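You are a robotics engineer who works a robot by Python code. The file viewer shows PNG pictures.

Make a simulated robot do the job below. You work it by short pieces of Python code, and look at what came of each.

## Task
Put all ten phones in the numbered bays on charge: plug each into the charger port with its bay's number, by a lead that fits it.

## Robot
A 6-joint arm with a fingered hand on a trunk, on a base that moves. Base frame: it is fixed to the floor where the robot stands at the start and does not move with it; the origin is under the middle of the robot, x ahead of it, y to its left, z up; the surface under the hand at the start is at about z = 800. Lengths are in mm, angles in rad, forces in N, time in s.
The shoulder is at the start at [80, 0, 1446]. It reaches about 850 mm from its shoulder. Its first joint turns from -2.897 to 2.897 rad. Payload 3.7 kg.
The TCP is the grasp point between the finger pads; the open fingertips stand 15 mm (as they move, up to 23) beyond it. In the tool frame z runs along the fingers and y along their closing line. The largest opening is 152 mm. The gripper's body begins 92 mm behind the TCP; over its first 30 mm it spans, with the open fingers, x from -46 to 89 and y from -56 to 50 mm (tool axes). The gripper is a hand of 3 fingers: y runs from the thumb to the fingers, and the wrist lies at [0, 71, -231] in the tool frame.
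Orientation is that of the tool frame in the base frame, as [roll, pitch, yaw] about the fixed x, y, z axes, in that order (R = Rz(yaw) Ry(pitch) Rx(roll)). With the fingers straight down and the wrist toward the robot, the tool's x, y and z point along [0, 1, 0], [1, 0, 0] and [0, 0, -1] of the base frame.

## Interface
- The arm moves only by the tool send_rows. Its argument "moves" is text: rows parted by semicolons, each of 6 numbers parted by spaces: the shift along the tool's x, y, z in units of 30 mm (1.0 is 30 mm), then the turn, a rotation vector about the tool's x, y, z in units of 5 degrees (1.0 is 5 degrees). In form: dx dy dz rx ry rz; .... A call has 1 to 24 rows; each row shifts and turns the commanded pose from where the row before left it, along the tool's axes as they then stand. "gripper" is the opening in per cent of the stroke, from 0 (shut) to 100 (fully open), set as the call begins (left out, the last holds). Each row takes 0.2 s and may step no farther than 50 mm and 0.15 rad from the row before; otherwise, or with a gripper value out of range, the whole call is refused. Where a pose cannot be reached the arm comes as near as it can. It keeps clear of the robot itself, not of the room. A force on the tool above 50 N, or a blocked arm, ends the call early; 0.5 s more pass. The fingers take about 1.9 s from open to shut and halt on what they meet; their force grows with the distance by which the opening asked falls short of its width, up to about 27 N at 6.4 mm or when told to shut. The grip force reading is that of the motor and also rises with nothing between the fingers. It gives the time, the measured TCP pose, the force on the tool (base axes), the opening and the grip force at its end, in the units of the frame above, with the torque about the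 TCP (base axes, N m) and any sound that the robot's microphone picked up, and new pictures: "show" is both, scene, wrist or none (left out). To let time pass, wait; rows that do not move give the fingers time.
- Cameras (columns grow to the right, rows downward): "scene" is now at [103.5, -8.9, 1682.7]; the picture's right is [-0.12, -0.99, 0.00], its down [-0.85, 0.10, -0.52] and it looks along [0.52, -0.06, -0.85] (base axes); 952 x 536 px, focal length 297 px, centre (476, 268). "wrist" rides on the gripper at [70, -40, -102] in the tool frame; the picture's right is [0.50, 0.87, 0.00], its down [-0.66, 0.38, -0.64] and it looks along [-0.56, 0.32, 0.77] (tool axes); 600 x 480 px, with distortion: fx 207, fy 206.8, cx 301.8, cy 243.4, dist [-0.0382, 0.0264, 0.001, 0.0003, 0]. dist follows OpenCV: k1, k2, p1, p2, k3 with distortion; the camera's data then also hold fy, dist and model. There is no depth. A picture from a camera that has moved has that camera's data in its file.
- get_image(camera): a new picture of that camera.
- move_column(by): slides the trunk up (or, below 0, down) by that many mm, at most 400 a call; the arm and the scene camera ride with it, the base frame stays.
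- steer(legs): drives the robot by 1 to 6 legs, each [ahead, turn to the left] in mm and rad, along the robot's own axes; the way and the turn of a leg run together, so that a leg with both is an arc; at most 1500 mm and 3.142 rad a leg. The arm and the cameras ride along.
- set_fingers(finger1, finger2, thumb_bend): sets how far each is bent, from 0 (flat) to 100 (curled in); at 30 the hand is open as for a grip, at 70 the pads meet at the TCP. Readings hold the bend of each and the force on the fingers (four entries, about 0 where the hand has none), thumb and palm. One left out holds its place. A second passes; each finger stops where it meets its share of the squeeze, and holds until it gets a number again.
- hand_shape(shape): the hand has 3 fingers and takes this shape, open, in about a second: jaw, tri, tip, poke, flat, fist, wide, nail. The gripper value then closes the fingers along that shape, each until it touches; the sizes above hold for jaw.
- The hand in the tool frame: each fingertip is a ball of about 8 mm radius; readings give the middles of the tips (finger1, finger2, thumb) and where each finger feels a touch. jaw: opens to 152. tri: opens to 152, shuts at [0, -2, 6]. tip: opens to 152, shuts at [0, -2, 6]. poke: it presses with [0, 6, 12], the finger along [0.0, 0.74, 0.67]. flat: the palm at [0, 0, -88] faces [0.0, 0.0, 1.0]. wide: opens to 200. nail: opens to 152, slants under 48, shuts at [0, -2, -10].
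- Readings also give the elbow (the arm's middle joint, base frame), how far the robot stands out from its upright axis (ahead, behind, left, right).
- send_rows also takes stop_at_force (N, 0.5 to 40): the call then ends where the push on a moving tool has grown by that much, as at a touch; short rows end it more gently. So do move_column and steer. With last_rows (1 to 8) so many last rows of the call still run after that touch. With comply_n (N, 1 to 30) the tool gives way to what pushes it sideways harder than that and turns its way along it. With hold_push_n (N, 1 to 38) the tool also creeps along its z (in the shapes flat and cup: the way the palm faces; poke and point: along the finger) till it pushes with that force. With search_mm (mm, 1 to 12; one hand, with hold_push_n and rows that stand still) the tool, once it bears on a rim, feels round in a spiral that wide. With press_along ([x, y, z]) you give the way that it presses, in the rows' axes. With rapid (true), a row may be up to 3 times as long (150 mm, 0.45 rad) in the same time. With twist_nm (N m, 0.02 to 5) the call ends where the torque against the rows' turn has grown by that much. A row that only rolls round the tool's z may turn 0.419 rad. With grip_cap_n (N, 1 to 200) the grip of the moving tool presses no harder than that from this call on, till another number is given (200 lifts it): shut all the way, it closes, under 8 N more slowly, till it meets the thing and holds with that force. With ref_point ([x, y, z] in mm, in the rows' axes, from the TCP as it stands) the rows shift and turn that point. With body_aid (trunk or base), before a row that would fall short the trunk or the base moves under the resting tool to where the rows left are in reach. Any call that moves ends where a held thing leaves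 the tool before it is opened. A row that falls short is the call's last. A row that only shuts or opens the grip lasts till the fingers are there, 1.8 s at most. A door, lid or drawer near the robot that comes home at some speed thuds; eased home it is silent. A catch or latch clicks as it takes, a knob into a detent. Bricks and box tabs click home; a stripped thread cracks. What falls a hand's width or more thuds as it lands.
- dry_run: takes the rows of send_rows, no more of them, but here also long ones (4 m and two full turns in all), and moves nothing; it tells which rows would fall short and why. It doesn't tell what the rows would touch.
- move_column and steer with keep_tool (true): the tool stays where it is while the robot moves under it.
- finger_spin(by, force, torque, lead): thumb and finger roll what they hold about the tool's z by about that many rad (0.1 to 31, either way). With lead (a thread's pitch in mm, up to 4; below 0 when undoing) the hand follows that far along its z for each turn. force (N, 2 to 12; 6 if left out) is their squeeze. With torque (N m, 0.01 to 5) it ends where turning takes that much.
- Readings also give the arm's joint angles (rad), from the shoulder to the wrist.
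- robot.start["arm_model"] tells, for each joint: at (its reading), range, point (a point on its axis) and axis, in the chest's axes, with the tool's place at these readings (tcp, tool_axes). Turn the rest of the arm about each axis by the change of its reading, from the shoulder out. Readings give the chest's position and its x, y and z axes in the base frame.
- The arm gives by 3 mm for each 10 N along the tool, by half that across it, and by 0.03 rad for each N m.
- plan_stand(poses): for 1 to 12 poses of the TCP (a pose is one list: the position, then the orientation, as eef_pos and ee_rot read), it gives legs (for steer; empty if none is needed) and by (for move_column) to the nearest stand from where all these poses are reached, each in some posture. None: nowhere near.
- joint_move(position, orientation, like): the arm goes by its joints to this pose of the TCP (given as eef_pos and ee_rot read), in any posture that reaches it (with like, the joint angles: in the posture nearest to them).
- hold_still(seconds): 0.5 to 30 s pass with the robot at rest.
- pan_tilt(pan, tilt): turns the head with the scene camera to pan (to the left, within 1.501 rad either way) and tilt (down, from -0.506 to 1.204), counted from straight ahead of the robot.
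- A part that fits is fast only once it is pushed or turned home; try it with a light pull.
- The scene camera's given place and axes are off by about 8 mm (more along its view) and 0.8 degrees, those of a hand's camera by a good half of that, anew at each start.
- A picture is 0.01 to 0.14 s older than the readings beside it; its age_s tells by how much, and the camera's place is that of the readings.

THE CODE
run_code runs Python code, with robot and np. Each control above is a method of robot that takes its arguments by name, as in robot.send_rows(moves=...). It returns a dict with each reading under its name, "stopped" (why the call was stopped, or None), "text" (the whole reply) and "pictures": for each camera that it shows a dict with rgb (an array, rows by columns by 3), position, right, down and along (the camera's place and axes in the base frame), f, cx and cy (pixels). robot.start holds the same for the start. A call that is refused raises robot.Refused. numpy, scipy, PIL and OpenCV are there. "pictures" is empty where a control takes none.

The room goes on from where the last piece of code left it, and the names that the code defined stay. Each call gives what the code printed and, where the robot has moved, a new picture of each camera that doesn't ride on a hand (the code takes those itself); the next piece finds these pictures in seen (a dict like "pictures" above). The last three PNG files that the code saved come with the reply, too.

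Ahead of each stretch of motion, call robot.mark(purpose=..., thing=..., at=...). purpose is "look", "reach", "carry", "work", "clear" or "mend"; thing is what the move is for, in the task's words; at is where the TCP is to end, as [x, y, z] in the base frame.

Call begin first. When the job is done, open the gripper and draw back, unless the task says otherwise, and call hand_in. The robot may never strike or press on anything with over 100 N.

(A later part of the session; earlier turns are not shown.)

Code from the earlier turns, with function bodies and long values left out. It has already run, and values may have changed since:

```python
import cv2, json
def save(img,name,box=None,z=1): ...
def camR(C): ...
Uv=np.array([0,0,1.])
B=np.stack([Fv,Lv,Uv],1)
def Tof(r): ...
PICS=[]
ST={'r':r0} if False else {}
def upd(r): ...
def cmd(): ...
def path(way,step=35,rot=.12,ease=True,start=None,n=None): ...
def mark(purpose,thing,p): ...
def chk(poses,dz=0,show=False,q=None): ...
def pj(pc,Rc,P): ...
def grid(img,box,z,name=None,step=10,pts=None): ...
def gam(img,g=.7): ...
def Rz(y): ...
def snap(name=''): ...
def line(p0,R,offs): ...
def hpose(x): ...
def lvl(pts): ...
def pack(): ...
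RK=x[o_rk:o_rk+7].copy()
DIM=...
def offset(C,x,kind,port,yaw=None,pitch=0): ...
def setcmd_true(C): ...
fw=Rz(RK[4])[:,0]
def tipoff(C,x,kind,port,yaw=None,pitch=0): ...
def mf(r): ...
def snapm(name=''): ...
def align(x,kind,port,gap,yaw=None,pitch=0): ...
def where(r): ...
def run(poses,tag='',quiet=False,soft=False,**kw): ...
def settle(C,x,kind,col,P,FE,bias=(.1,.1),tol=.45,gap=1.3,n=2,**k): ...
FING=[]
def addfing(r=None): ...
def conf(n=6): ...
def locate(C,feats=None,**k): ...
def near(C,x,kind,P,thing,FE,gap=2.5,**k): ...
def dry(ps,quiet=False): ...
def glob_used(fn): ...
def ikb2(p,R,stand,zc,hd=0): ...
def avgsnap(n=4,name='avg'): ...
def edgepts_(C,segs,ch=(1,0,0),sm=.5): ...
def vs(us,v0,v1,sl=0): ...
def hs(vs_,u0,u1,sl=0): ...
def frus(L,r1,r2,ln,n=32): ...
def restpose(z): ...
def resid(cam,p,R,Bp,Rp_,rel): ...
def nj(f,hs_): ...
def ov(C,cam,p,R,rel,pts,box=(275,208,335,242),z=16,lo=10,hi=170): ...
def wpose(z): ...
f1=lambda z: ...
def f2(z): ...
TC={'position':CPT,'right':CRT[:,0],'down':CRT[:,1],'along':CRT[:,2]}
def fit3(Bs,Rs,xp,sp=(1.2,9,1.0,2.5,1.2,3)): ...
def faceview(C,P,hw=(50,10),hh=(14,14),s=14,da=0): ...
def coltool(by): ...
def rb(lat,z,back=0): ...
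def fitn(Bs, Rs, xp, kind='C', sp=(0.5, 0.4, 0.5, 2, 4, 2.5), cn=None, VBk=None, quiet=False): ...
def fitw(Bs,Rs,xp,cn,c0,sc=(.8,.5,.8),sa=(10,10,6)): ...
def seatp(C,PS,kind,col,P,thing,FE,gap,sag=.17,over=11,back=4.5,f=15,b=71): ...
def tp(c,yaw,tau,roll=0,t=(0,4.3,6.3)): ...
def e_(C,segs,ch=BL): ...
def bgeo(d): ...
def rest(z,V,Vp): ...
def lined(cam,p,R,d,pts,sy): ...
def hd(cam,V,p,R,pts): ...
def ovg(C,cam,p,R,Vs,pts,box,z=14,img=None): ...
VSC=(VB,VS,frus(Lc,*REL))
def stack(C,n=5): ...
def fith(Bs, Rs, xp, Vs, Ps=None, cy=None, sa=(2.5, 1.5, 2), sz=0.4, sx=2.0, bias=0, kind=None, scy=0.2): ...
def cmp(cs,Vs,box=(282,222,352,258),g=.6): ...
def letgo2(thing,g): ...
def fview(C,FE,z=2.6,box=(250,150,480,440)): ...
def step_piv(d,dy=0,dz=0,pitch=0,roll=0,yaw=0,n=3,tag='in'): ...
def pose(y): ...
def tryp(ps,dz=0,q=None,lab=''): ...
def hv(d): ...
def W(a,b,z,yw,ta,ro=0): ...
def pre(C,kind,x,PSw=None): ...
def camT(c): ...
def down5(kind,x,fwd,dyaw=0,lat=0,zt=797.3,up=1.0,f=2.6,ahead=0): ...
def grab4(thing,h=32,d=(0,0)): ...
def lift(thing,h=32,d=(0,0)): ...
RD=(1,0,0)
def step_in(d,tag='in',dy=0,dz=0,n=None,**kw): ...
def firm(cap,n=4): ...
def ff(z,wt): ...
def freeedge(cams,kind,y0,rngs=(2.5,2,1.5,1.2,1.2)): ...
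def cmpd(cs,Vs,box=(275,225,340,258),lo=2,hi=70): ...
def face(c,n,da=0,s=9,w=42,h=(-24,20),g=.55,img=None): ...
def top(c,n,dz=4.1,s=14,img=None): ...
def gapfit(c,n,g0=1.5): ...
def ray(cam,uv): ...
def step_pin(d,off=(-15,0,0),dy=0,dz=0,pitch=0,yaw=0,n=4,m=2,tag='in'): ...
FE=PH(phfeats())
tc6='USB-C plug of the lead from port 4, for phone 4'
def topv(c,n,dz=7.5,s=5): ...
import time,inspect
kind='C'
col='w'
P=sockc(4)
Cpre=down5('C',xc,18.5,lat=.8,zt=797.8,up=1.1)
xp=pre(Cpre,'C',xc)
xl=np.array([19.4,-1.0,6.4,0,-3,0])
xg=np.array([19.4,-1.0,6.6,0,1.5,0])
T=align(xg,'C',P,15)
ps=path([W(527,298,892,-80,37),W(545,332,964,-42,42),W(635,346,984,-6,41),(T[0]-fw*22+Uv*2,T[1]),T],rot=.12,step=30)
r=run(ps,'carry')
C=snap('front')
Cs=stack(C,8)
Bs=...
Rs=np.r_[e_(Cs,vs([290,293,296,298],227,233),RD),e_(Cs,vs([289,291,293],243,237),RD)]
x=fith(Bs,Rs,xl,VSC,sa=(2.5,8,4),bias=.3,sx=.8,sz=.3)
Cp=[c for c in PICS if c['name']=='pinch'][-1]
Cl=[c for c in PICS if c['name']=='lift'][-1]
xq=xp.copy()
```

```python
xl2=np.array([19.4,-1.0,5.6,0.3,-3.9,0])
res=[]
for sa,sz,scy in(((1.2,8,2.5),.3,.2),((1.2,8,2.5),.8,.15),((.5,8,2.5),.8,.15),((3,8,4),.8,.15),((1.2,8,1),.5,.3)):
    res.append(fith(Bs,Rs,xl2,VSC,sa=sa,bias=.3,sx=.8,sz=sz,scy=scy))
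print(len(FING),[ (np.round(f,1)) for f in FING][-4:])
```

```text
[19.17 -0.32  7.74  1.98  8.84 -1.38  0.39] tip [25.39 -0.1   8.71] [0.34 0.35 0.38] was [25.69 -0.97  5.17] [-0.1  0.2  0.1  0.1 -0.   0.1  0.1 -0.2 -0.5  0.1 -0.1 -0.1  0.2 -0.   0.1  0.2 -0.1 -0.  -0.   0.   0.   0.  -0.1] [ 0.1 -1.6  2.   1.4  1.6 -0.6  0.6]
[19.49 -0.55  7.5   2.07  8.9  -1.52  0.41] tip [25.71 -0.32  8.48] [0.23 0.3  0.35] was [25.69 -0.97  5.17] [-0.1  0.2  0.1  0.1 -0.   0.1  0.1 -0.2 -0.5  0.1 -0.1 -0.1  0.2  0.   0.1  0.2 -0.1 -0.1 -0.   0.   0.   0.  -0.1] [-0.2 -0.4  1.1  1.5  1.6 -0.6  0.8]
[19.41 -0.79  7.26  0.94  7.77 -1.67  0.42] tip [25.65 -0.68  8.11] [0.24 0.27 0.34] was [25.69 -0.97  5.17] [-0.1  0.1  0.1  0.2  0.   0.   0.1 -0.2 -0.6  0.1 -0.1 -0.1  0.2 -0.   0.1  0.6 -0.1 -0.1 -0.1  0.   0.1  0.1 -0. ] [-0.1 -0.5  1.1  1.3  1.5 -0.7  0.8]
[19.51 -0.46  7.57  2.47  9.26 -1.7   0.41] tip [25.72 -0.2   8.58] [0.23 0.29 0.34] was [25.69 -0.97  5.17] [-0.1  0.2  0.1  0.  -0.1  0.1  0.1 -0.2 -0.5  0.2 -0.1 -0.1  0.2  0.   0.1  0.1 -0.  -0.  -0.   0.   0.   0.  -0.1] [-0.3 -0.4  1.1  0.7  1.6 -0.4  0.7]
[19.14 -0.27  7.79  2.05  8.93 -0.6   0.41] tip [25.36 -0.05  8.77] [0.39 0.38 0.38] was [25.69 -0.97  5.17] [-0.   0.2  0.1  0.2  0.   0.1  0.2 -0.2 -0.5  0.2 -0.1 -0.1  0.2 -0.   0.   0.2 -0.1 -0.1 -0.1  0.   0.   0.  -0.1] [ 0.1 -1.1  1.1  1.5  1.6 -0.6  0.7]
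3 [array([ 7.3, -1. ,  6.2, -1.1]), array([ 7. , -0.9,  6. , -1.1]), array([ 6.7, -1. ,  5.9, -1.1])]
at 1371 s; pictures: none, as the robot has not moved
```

```python
x=np.array([19.45,-.6,7.45,1.6,8.5,-1.5])
L=[align(x,'C',P,g) for g in(8,2.5,-4.5)]; print(chk(L)[:2])
C=near(C,x,kind,P,tc6,FE); print(mf(ST['r']),ST['r']['finger forces'])
Cs=stack(C,8); save(ovg(Cs,TC,*hpose(x),VSC,[],(282,218,352,258),img=gam(Cs['rgb'],.6)),'a.png'); save(gam(C['rgb'],.8),'b.png',z=2)
```

```text
(np.float64(0.136), np.float64(0.0))
locate2 [ 0.04  0.12  0.44  0.02  0.07 -0.03] sd [0.16 0.08 0.16] med 0.35 [('L3', 27), ('L8', 16), ('L9', 16), ('D5', 13), ('D6', 35), ('D7', 21), ('D8', 18), ('D9', 16)]
tip-port (fwd,left,up) [-1.93  0.11  0.67] angle (roll,-pitch,yaw) [-0.05  0.01 -0.18]
[ 0.23  0.96 -0.4 ] [12.7, 12.5, 0.0, 0.0, 0.1, 0.0]
noise 1.098174663385213
at 1373 s; pictures: scene, a.png, b.png
```

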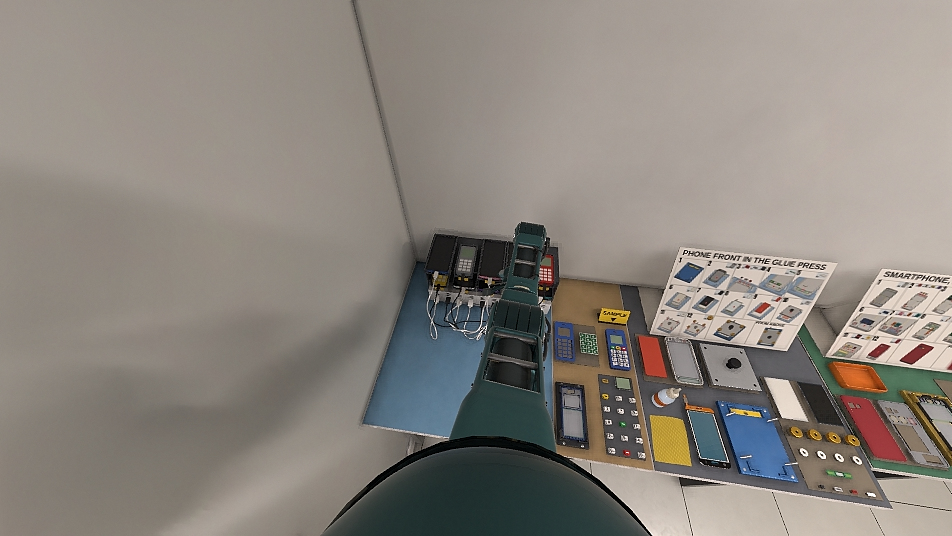

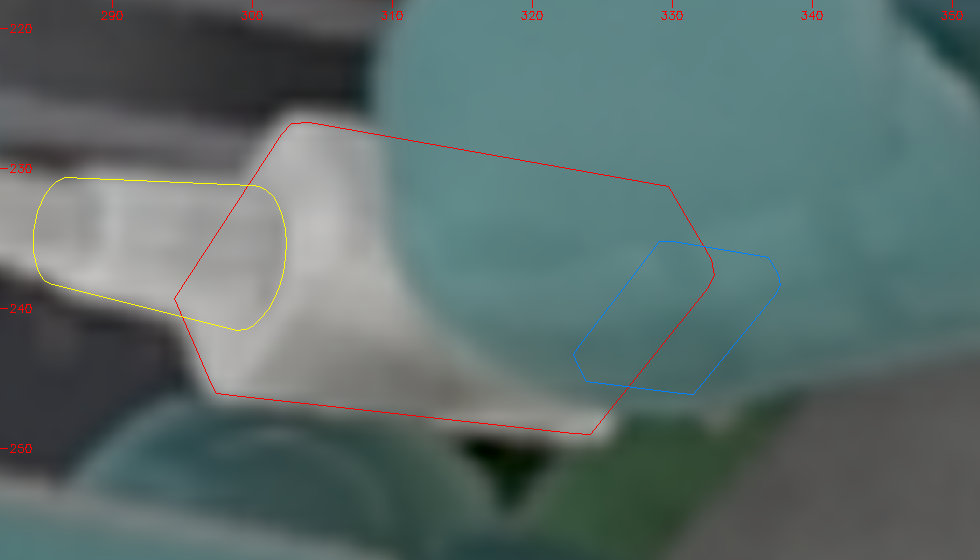

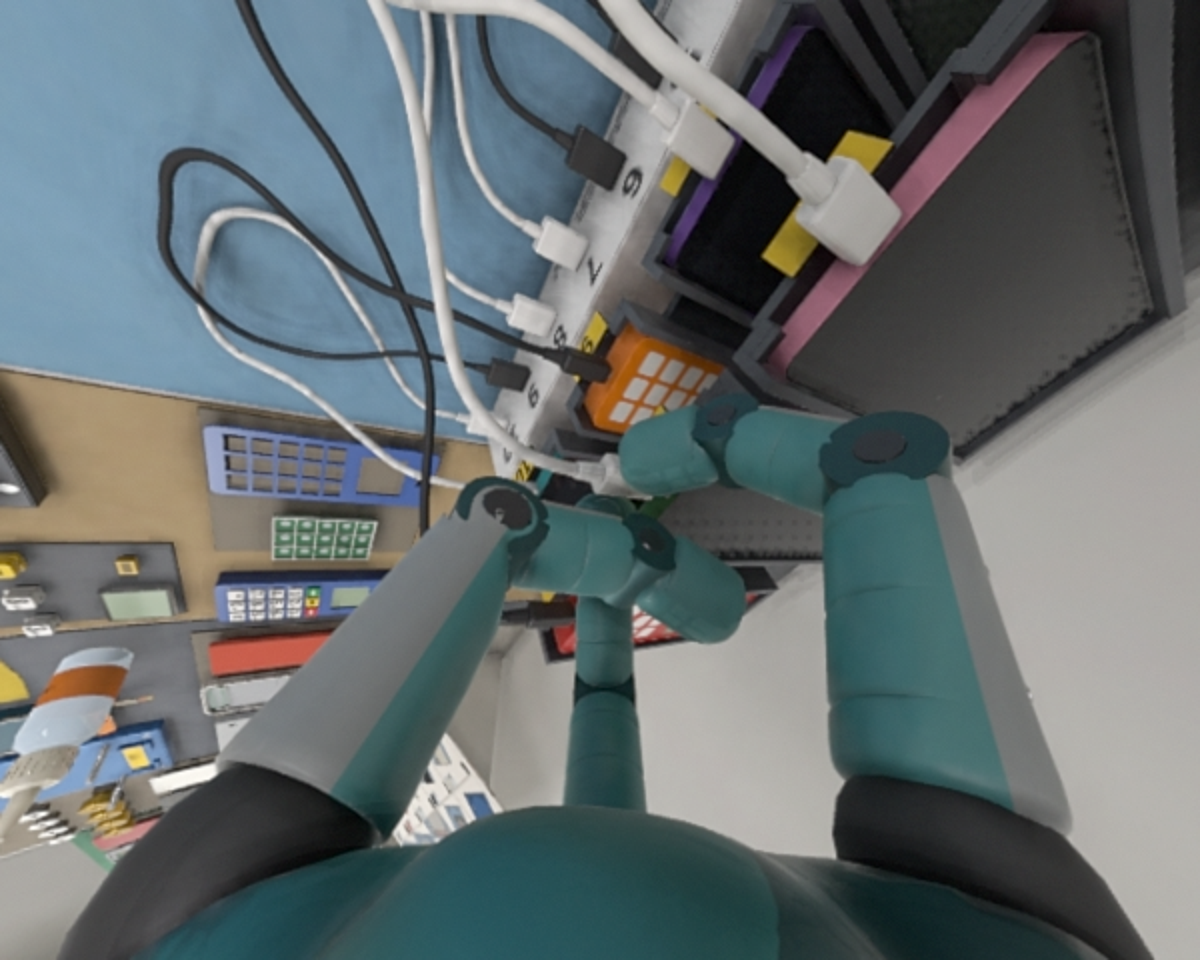

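```python
C,ok=settle(C,x,kind,col,P,FE,n=1); print(ok)
```

```text
locate2 [-0.01 -0.2  -0.32 -0.    0.09 -0.04] sd [0.16 0.08 0.17] med 0.44 [('L3', 26), ('L8', 17), ('L9', 16), ('D5', 8), ('D6', 37), ('D7', 21), ('D8', 19), ('D9', 16)]
tip-port (fwd,left,up) [-0.8  -0.65 -0.35] angle (roll,-pitch,yaw) [-0.12  0.   -0.16]
False
at 1374 s; pictures: scene
```

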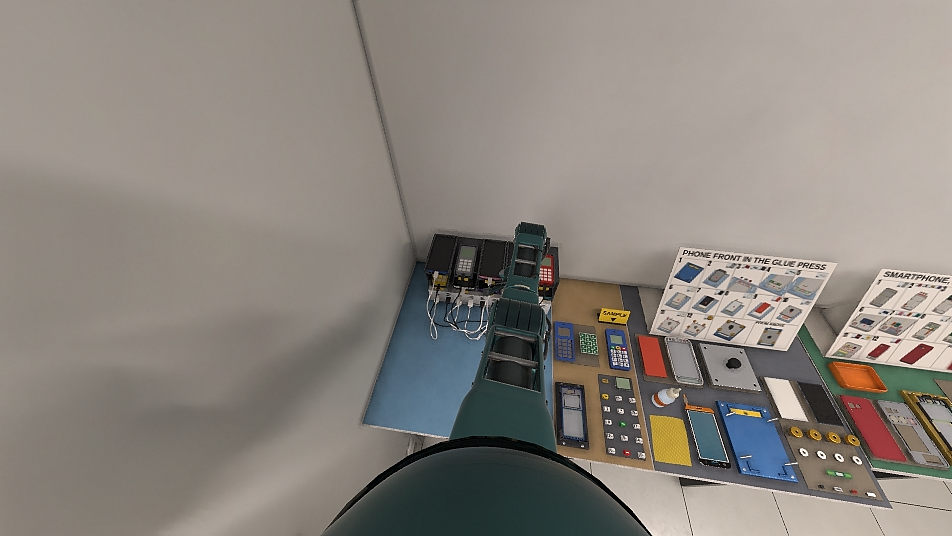

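```python
for i in range(3):
    C=snapm('chk'); locate(C,FE,quiet=True); offset(C,x,kind,P)
print(mf(ST['r']),cmd()[0],Tof(ST['r'])[0]@B)
```

```text
tip-port (fwd,left,up) [-0.86 -0.66 -0.3 ] angle (roll,-pitch,yaw) [-0.12 -0.03 -0.15]
tip-port (fwd,left,up) [-0.87 -0.67 -0.28] angle (roll,-pitch,yaw) [-0.12 -0.03 -0.14]
tip-port (fwd,left,up) [-0.83 -0.68 -0.32] angle (roll,-pitch,yaw) [-0.12 -0.02 -0.14]
[0.74 0.31 0.6 ] [719.32 347.79 972.51] [721.29 347.33 973.3 ]
at 1374 s; pictures: none, as the robot has not moved
```

```python
C1=stack(C,4)
setcmd_true(C); o=tipoff(C,x,kind,P); p,R=cmd(); Rw=Rz(RK[4]); d=(.7,.35); tot=3.4-o[0]
L=[np.array([.15,*d])]+[np.array([s,*d]) for s in np.linspace(0,tot,6)[1:]]; L+=[L[-1]]*3
r=run(line(p,R,[Rw@q for q in L]),'slide',quiet=True); where(r); print(r.get('heard'),r['finger forces'][:2],lvl(r['touch'][:2]),lvl(r['fingertips'][:2]))
C=snapm('in'); locate(C,FE,quiet=True); offset(C,x,kind,P); C2=stack(C,4); cmp((C1,C2),VSC)
```

```text
noise 9.033556854108218
F [-3.2   0.05  0.46] T [ 0.01 -0.05  0.03] acts at y,z [ 9. 15.]
None [14.0, 13.8] [array([6.1, 5.4, 5.8]), array([ 6.6, -7.3,  6.9])] [array([ 1.5, 11.9, 10.7]), array([  2.8, -14.2,  12.4])]
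tip-port (fwd,left,up) [ 2.24 -0.    0.3 ] angle (roll,-pitch,yaw) [-0.16 -0.   -0.16]
noise 1.6796118464296654
at 1376 s; pictures: scene, a.png
```

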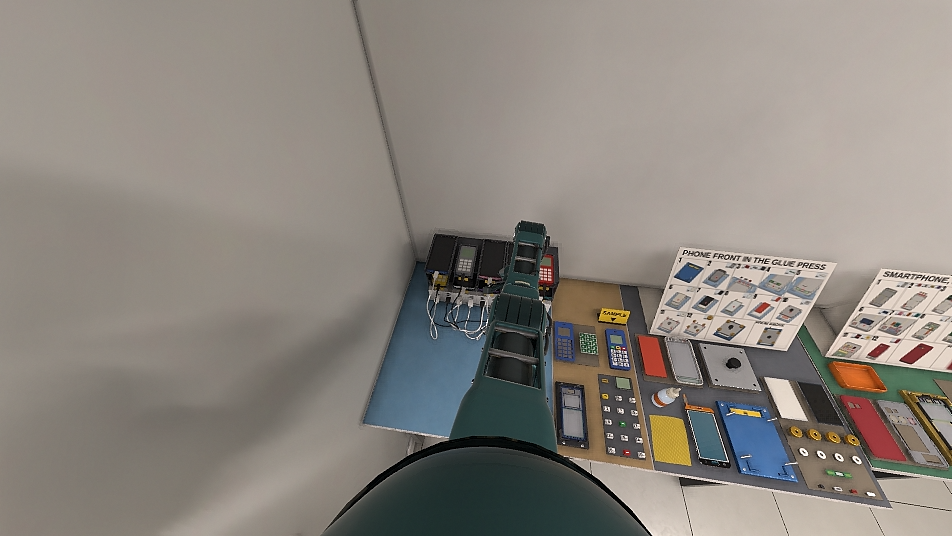

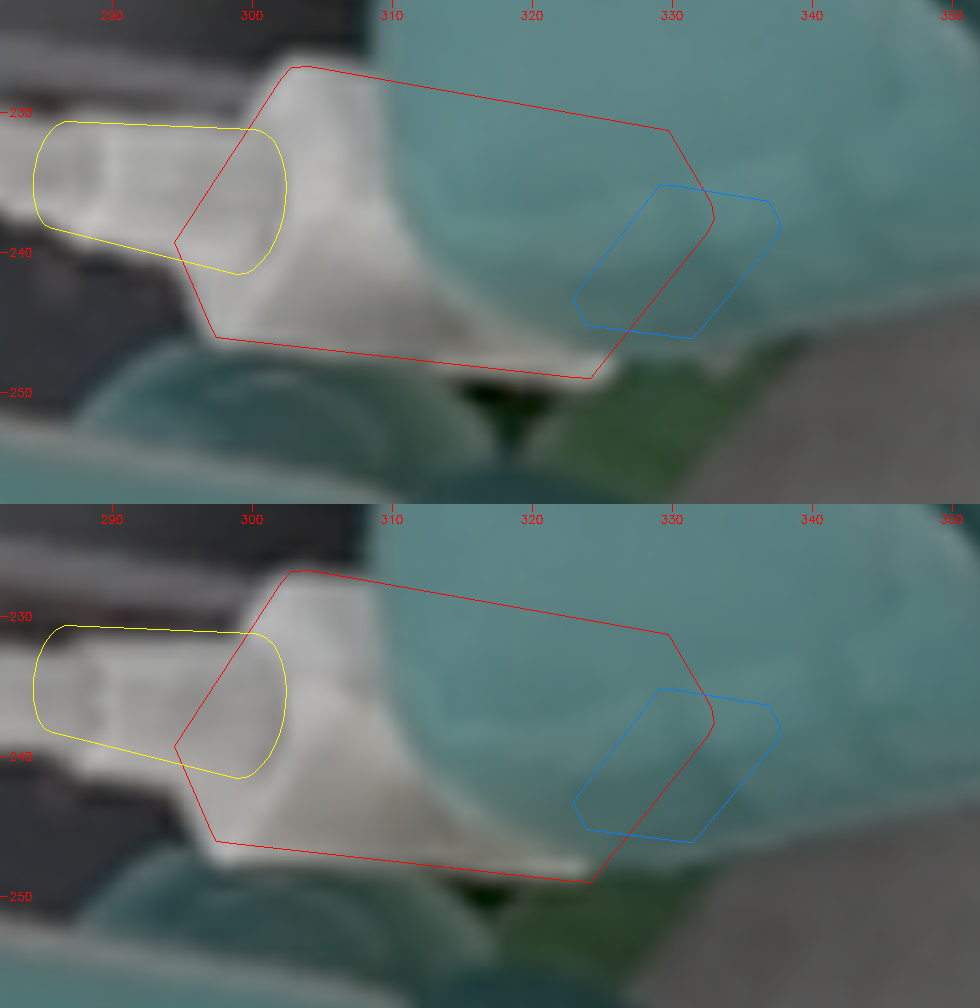

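```python
def refit(Cs,x0,dv=0,du=0,show=True,**k):
    Bs=np.r_[e_(Cs,vs([304+du,306],223,229.5),RD),e_(Cs,hs([228+dv*.6,229.5+dv*.6],296+du,304+du),RD),e_(Cs,vs([300,303,306,309,312,315,318,321,323+du],252,245),RD),e_(Cs,hs([243+dv,245.5+dv],291+du,300+du),RD),e_(Cs,hs([248.],328+du,321+du),RD)]
    Rs=np.r_[e_(Cs,vs([290+du,293+du,296+du,298+du],227+dv,233+dv),RD),e_(Cs,vs([289+du,291+du,293+du],243+dv,237+dv),RD)]
    kw=dict(sa=(1.5,8,2.5),bias=.4,sx=2,sz=.6,scy=.2); kw.update(k)
    y=fith(Bs,Rs,x0,VSC,**kw)
    if show: save(ovg(Cs,TC,*hpose(y),VSC,np.r_[Bs,Rs],(282,218,352,258),img=gam(Cs['rgb'],.6)),'a.png')
    return y
xa=refit(C1,x,0,0); xb=refit(C2,x,1.3,-.5); offset(C,xb,kind,P)
```

```text
[19.42 -0.59  7.59  1.99  9.29 -1.94  0.37] tip [25.64 -0.37  8.61] [0.26 0.28 0.32] was [25.68 -0.43  8.38] [ 0.   0.3 -0.2  0.2 -0.2  0.1  0.1 -0.2 -0.4  0.2 -0.1  0.1  0.1 -0.   0.1  0.  -0.  -0.1  0.  -0.2  0.1 -0.  -0. ] [ 0.  -0.1  0.1  0.3  0.1 -0.2 -0.2]
[19.   -0.71  6.56  1.68  4.62 -1.42  0.44] tip [25.28 -0.52  7.07] [0.27 0.3  0.32] was [25.68 -0.43  8.38] [-0.2  0.   0.1  0.1 -0.  -0.1 -0.1 -0.1 -0.5  0.2  0.2  0.2  0.1 -0.2 -0.2 -0.1  0.1  0.   0.1  0.   0.3  0.1  0. ] [ 0.3  0.2  0.   0.1 -0.5  0.   0.3]
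tip-port (fwd,left,up) [ 1.65 -0.06 -0.94] angle (roll,-pitch,yaw) [-0.06  3.87  0.01]
at 1376 s; pictures: a.png
```

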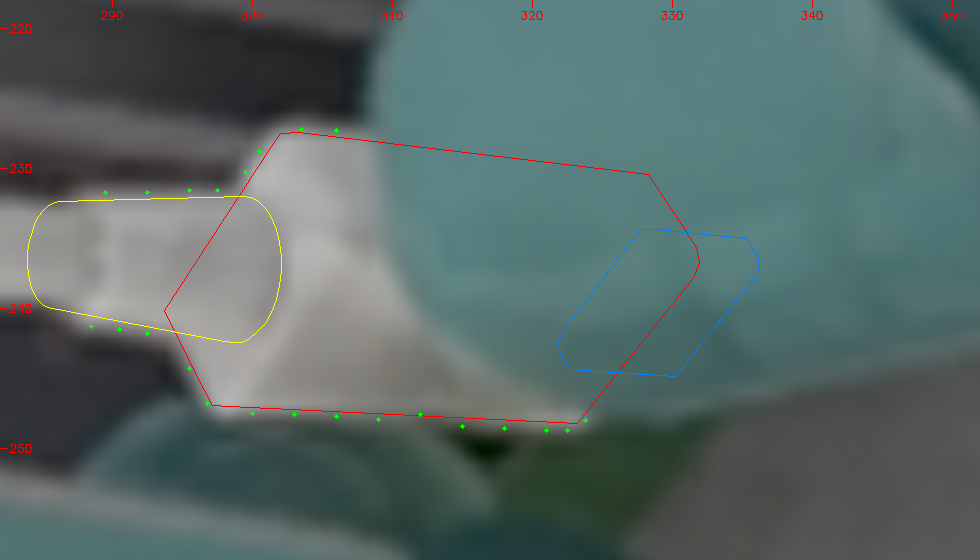

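```python
C=step_in(1.5,dz=-1.2,n=3); C3=stack(C,4); xb2=refit(C3,x,.6,-.8); offset(C,xb2,kind,P)
```

```text
F [-4.19 -0.71 -0.21] T [ 0.01 -0.04  0.03] acts at y,z [ 7. 10.]
None [12.6, 13.4] [73.0, 72.0] [array([5.5, 4.8, 5.4]), array([ 6.2, -7.2,  6. ])] [array([ 0.3, 11.1, 12.1]), array([  2.8, -14.2,  12.4])]
tip-port (fwd,left,up) [ 4.11 -0.29 -0.96] angle (roll,-pitch,yaw) [-0.15 -0.04 -0.22]
noise 1.3654738070074444
[17.16 -0.31  7.02  4.06  9.27 -2.29  0.54] tip [23.36  0.13  8.04] [0.26 0.36 0.38] was [25.68 -0.43  8.38] [-0.1 -0.2  0.1  0.1 -0.1  0.2  0.1 -0.2 -0.4  0.3  0.1  0.3  0.1 -0.  -0.2 -0.8 -0.3 -0.3  2.7  2.9  0.1 -0.3  1. ] [ 1.2 -0.1  0.4  1.6  0.1 -0.3  0.9]
tip-port (fwd,left,up) [ 1.78  0.35 -0.95] angle (roll,-pitch,yaw) [-0.56 -0.89  2.18]
at 1377 s; pictures: scene, a.png
```

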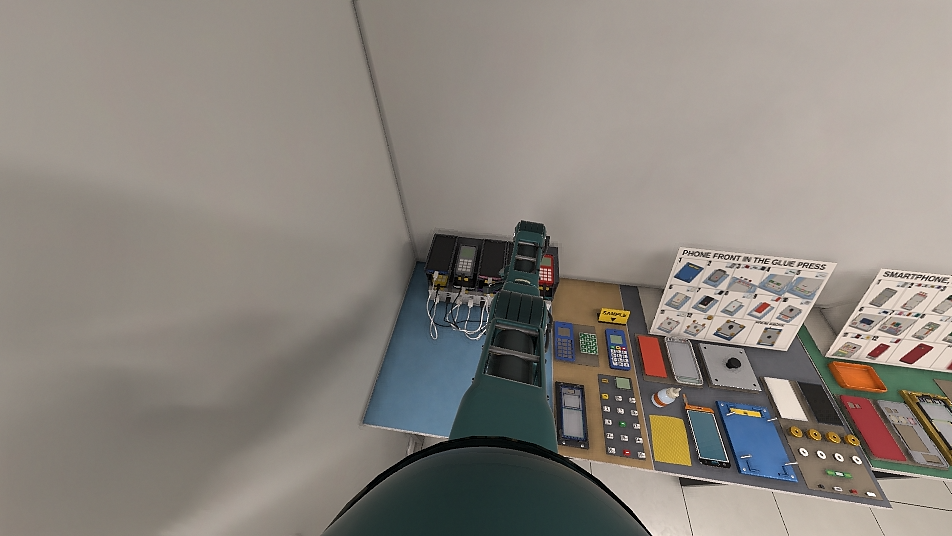

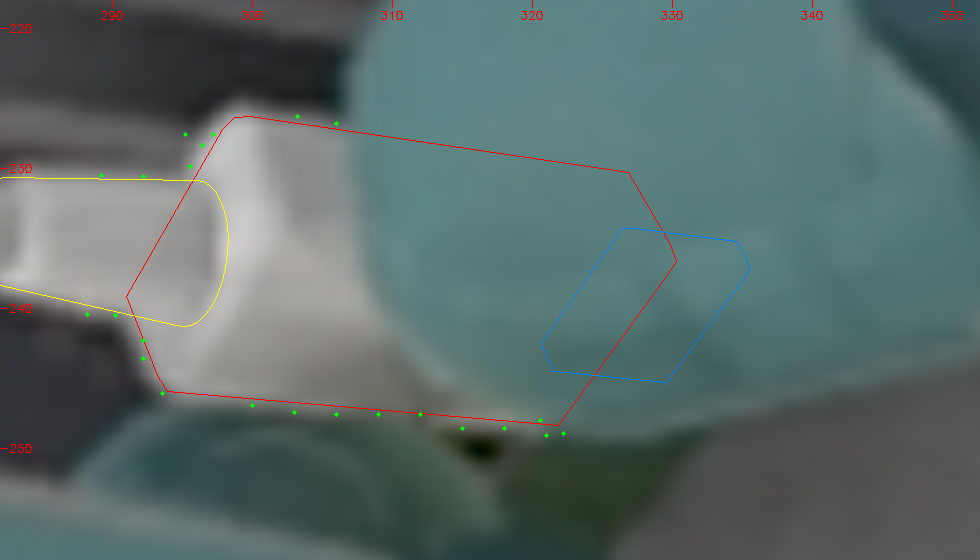

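```python
print(P, type(FE)); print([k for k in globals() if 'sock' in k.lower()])
def showsock(Cc,xx,box=(300,225,360,265),z=16,g=.55):
    cam=Cc['cam']; im=grid(gam(Cc['rgb'],g),box,z); Rw=Rz(RK[4])
    def pl(V_,c,closed=True):
        uv=(pj(cam['position'],camR(cam),V_)-box[:2])*z; cv2.polylines(im,[uv.round().astype(np.int32)],closed,c,1)
    for w,h,c in((4.3,1.3,(255,0,255)),(5.3,2.3,(255,255,0))): pl(np.array([P+Rw@[0,sy*w,sz*h] for sy,sz in((1,1),(1,-1),(-1,-1),(-1,1))]),c)
    for h in(-4.2,4.2): pl(np.array([P+Rw@[0,s,h] for s in np.linspace(-36,36,25)]),(0,255,255),False)
    p,R=hpose(xx)
    for V_,c_ in zip(VSC,((255,0,0),(0,128,255))):
        uv=(pj(TC['position'],camR(TC),V_@R.T+p)-box[:2])*z; cv2.polylines(im,[cv2.convexHull(uv.round().astype(np.int32))],True,c_,1)
    return im
save(np.vstack([showsock(c,xx) for c,xx in((C1,xa),(C2,xb),(C3,xb2))]),'a.png')
```

```text
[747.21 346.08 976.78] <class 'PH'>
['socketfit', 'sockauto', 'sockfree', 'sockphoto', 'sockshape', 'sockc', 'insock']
at 1377 s; pictures: a.png
```

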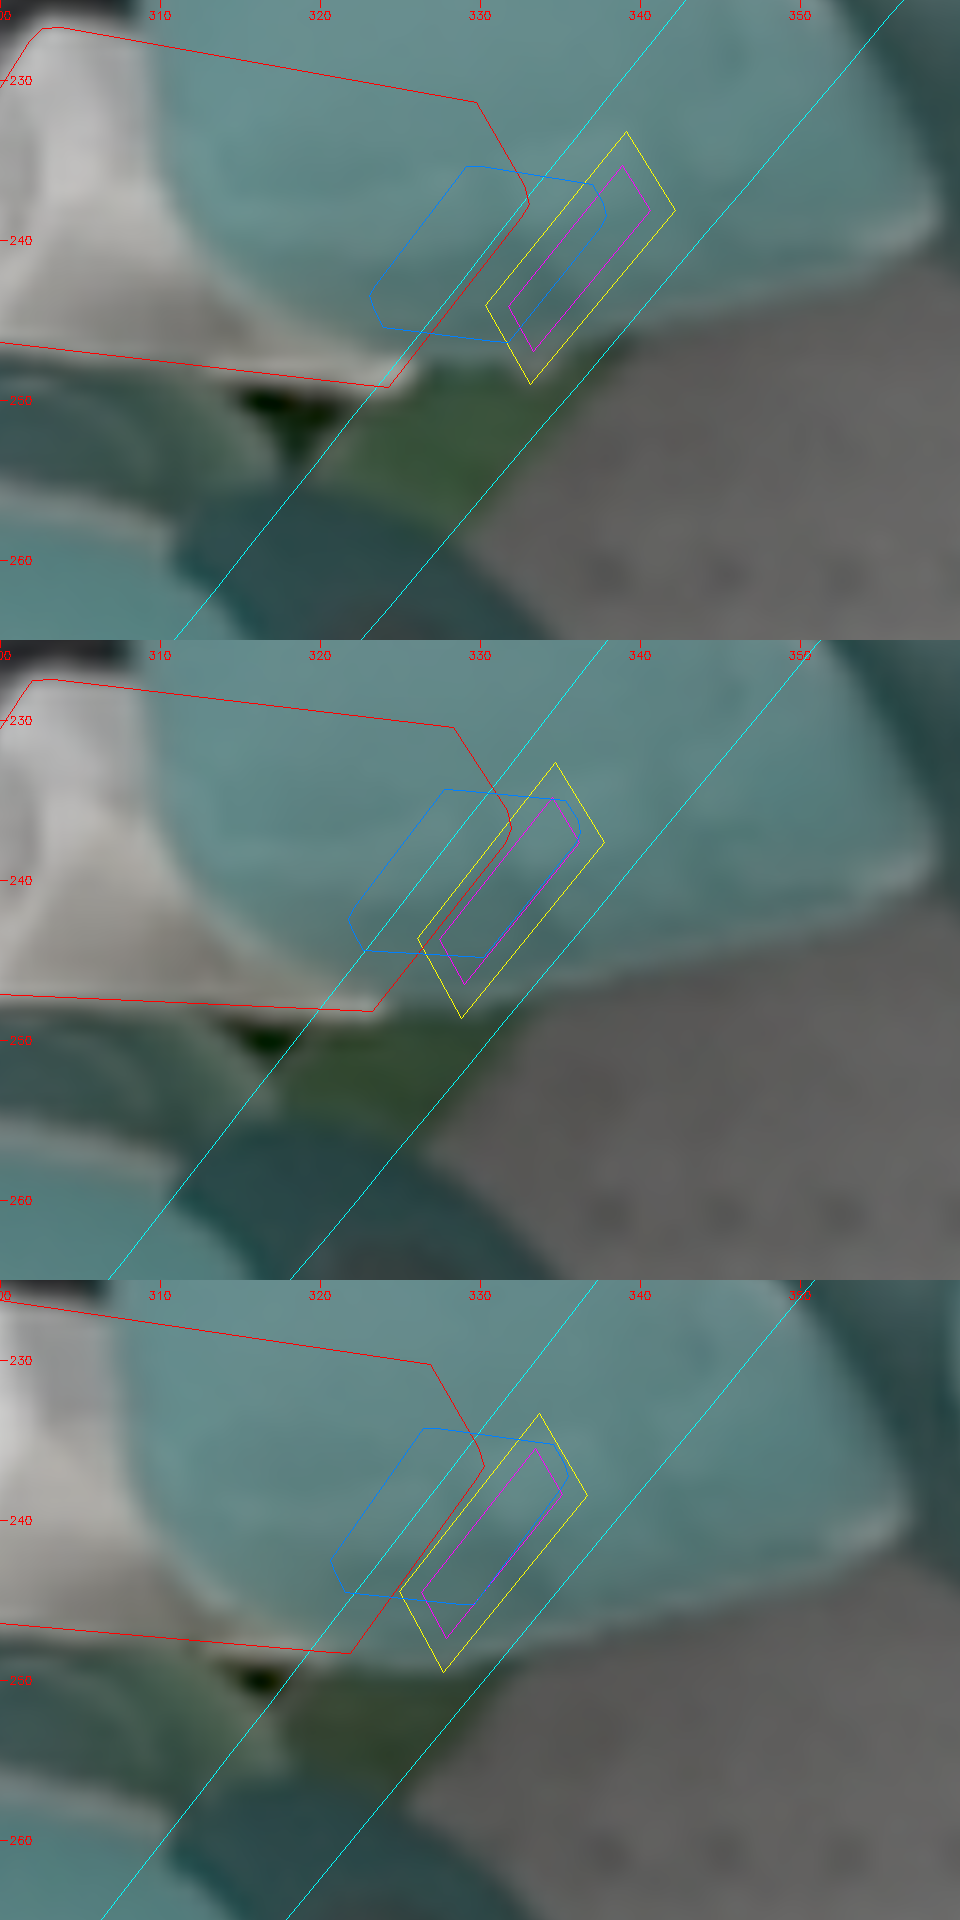

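```python
Cs=stack(C,8)
Bs=np.r_[e_(Cs,vs([299.5,301,303],222,229.5),RD),e_(Cs,hs([227.5,229],293,300),RD),e_(Cs,vs([296,298,300,303,306,309,312,315,318],251,244),RD),e_(Cs,hs([242.5,244.5],289,296),RD)]
Rs=np.r_[e_(Cs,vs([285,287,290,293],227,233),RD),e_(Cs,vs([285,287,289],243,237),RD)]
FING.clear(); addfing(); addfing(upd(robot.hold_still(seconds=.5))) if False else None
print(conf())
for cy in(-1.0,-1.5):
    xb2=fith(Bs,Rs,np.array([17.5,-.6,7,2,8.5,-1.5]),VSC,cy=np.array([5.8,cy,5.7]),sa=(3,8,3),bias=.4,sx=2,sz=.6,scy=.2); offset(C,xb2,kind,P)
save(ovg(Cs,TC,*hpose(xb2),VSC,np.r_[Bs,Rs],(276,218,346,258),img=gam(Cs['rgb'],.6)),'a.png')
save(np.hstack([cv2.resize(gam(c['rgb'],.8)[170:330,230:400].astype(np.uint8),None,fx=5,fy=5,interpolation=cv2.INTER_CUBIC) for c in(C2,Cs)]),'b.png')
```

```text
noise 1.5253154803587072
(array([ 5.85, -1.38,  5.7 ]), np.float64(0.2333452377915607))
[16.81 -0.33  7.18  3.73  9.36 -3.12  0.31] tip [23.01  0.07  8.21] [0.27 0.61 0.7 ] was [23.73 -0.38  7.93] [-0.1 -0.1  0.1  0.1  0.   0.  -0.  -0.   0.2  0.1 -0.2 -0.4  0.3  0.  -0.  -0.   0.1 -0.  -0.  -0.2 -0.1 -0.1  0. ] [ 0.3  0.2 -0.2  0.6  0.1 -0.5 -0.6]
tip-port (fwd,left,up) [ 1.46  0.29 -0.73] angle (roll,-pitch,yaw) [-1.44 -0.98  1.85]
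[17.27 -0.83  6.72  3.4   9.1  -3.33  0.34] tip [23.48 -0.46  7.72] [0.27 0.63 0.72] was [23.73 -0.38  7.93] [-0.1 -0.   0.2  0.1  0.   0.  -0.  -0.   0.2  0.1 -0.2 -0.4  0.3 -0.  -0.1 -0.   0.1 -0.  -0.  -0.2 -0.  -0.1  0. ] [ 0.1 -0.2  0.6  0.5  0.1 -0.6 -0.4]
tip-port (fwd,left,up) [ 1.84 -0.24 -1.29] angle (roll,-pitch,yaw) [-1.7  -0.71  1.53]
at 1377 s; pictures: a.png, b.png
```

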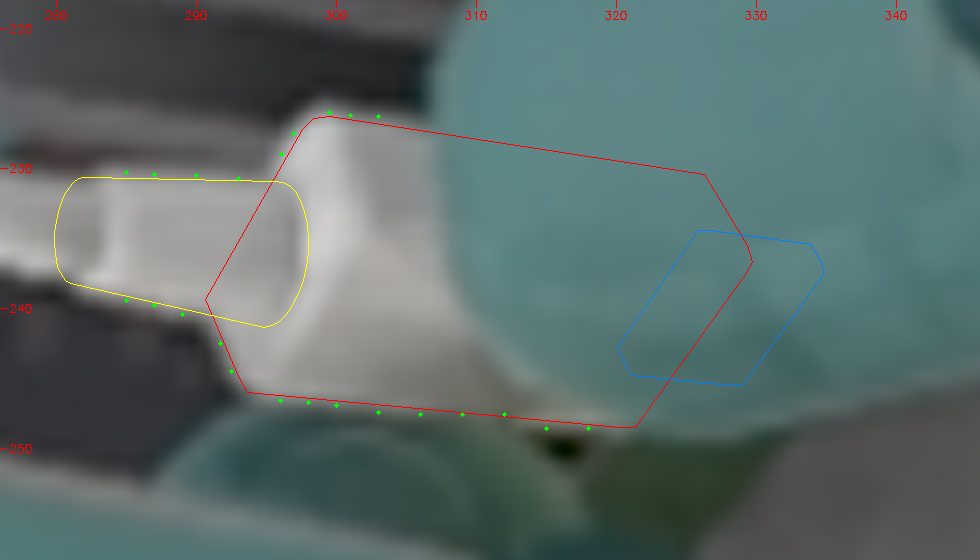

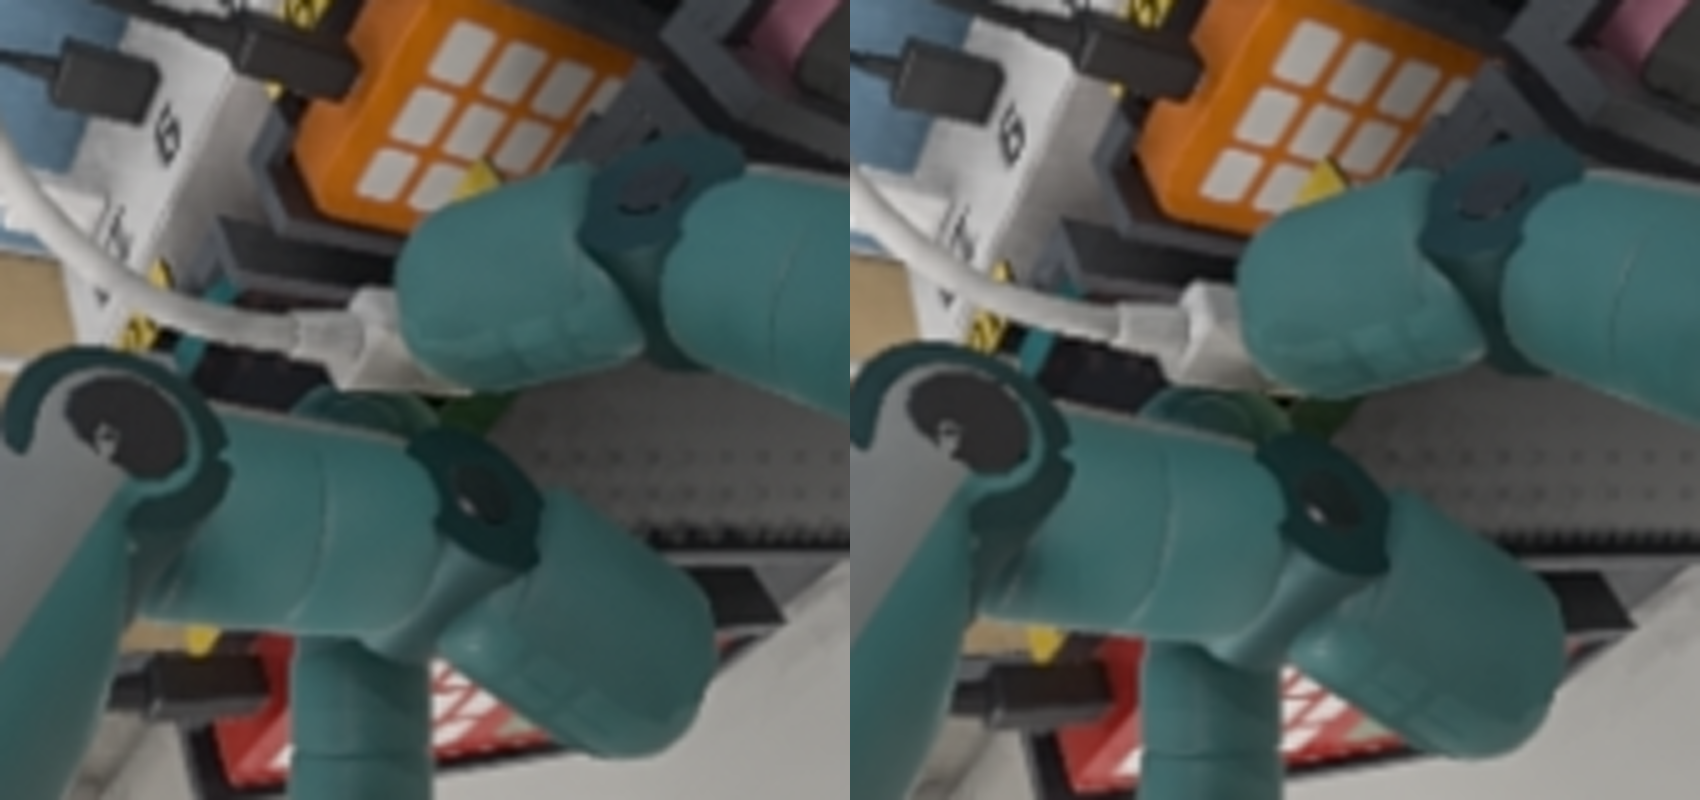

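```python
import types
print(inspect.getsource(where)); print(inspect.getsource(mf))
for c in PICS[-14:]:
    r=c['r']; print(c['name'],mf(r),{k:r[k] for k in r if 'torque' in k})
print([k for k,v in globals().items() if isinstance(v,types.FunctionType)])
for k in('FN','J1','J2','REL','GEO'):
    try: print(k,str(globals()[k])[:600])
    except Exception as e: print(k,e)
```

```text
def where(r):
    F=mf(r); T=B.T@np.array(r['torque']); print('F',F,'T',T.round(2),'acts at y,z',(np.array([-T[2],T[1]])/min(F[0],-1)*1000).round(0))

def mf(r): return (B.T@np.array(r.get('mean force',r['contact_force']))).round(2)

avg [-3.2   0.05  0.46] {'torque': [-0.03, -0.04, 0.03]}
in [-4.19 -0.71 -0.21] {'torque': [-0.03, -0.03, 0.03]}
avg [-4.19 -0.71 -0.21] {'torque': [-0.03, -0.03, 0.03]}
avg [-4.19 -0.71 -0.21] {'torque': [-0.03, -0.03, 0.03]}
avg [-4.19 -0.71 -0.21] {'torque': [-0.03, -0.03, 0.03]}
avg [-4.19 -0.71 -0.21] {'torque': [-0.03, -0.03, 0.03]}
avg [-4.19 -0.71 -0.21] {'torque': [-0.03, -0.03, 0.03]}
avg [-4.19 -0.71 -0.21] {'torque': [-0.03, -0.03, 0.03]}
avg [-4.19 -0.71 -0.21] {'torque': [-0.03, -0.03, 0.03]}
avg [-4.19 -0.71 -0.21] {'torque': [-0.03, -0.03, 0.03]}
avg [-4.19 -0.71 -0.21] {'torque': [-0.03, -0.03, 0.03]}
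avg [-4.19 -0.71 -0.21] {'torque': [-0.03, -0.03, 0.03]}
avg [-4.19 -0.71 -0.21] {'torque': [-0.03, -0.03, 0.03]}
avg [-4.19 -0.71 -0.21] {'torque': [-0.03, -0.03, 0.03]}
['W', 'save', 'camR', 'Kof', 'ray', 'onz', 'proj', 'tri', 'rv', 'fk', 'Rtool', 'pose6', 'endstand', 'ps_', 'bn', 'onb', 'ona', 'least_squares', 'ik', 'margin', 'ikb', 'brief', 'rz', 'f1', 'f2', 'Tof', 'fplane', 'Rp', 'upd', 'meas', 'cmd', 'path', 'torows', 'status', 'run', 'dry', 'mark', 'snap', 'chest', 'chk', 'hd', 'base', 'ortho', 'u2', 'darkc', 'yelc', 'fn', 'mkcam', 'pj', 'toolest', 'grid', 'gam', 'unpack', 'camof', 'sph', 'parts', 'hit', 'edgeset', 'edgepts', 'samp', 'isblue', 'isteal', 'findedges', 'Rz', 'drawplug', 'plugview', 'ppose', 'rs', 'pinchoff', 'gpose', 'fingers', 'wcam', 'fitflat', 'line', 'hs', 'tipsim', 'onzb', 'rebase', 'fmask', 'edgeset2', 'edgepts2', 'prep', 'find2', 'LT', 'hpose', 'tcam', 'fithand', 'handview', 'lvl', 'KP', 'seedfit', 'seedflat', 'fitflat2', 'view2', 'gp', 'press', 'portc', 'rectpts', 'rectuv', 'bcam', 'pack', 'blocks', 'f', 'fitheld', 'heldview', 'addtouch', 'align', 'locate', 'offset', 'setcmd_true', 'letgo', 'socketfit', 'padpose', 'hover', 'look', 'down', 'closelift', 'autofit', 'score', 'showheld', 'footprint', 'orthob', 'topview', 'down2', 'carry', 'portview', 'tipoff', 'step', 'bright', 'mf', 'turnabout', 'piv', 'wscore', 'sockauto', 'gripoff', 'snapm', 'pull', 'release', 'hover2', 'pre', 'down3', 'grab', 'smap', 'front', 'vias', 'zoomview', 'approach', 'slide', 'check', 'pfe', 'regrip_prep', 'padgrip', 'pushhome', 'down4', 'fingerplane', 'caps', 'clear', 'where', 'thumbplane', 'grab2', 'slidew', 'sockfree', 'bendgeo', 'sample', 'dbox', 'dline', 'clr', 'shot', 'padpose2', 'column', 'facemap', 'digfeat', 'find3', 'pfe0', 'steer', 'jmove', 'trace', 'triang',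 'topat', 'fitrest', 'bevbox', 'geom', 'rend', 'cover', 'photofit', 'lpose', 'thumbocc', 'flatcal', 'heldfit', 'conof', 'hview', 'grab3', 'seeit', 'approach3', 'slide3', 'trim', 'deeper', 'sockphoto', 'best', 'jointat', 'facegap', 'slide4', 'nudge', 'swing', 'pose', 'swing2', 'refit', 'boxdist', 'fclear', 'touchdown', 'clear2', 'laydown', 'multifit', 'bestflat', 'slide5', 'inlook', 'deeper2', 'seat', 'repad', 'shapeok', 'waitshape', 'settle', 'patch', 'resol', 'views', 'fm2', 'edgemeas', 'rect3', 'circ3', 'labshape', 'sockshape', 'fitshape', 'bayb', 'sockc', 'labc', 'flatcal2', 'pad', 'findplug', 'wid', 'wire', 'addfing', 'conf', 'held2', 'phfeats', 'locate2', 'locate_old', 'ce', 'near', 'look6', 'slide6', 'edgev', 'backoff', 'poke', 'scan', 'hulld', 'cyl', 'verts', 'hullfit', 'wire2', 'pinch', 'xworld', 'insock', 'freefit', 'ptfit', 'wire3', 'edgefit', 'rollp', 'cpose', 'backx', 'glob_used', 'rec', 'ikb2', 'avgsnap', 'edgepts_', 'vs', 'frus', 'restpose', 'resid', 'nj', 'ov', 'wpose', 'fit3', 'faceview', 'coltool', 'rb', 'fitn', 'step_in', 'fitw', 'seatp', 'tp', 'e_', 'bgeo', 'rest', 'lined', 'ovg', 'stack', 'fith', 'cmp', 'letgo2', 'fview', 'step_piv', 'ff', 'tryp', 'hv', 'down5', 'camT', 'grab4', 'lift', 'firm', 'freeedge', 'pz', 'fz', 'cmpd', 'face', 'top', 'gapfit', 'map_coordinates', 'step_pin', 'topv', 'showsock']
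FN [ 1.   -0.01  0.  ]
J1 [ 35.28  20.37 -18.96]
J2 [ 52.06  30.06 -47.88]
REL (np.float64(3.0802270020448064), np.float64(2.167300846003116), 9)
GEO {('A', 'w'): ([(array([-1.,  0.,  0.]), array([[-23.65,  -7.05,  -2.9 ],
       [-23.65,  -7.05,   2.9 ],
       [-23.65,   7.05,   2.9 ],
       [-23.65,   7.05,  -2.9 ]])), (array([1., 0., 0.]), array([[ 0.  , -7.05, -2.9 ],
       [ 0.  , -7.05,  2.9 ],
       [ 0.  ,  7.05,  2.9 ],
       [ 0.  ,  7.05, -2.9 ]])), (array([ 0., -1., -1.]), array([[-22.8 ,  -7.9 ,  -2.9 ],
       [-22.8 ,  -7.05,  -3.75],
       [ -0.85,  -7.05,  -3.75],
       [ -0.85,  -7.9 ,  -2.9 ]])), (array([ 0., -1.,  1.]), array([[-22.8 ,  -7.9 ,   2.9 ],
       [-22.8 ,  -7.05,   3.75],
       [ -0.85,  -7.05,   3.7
at 1377 s; pictures: none, as the robot has not moved
```

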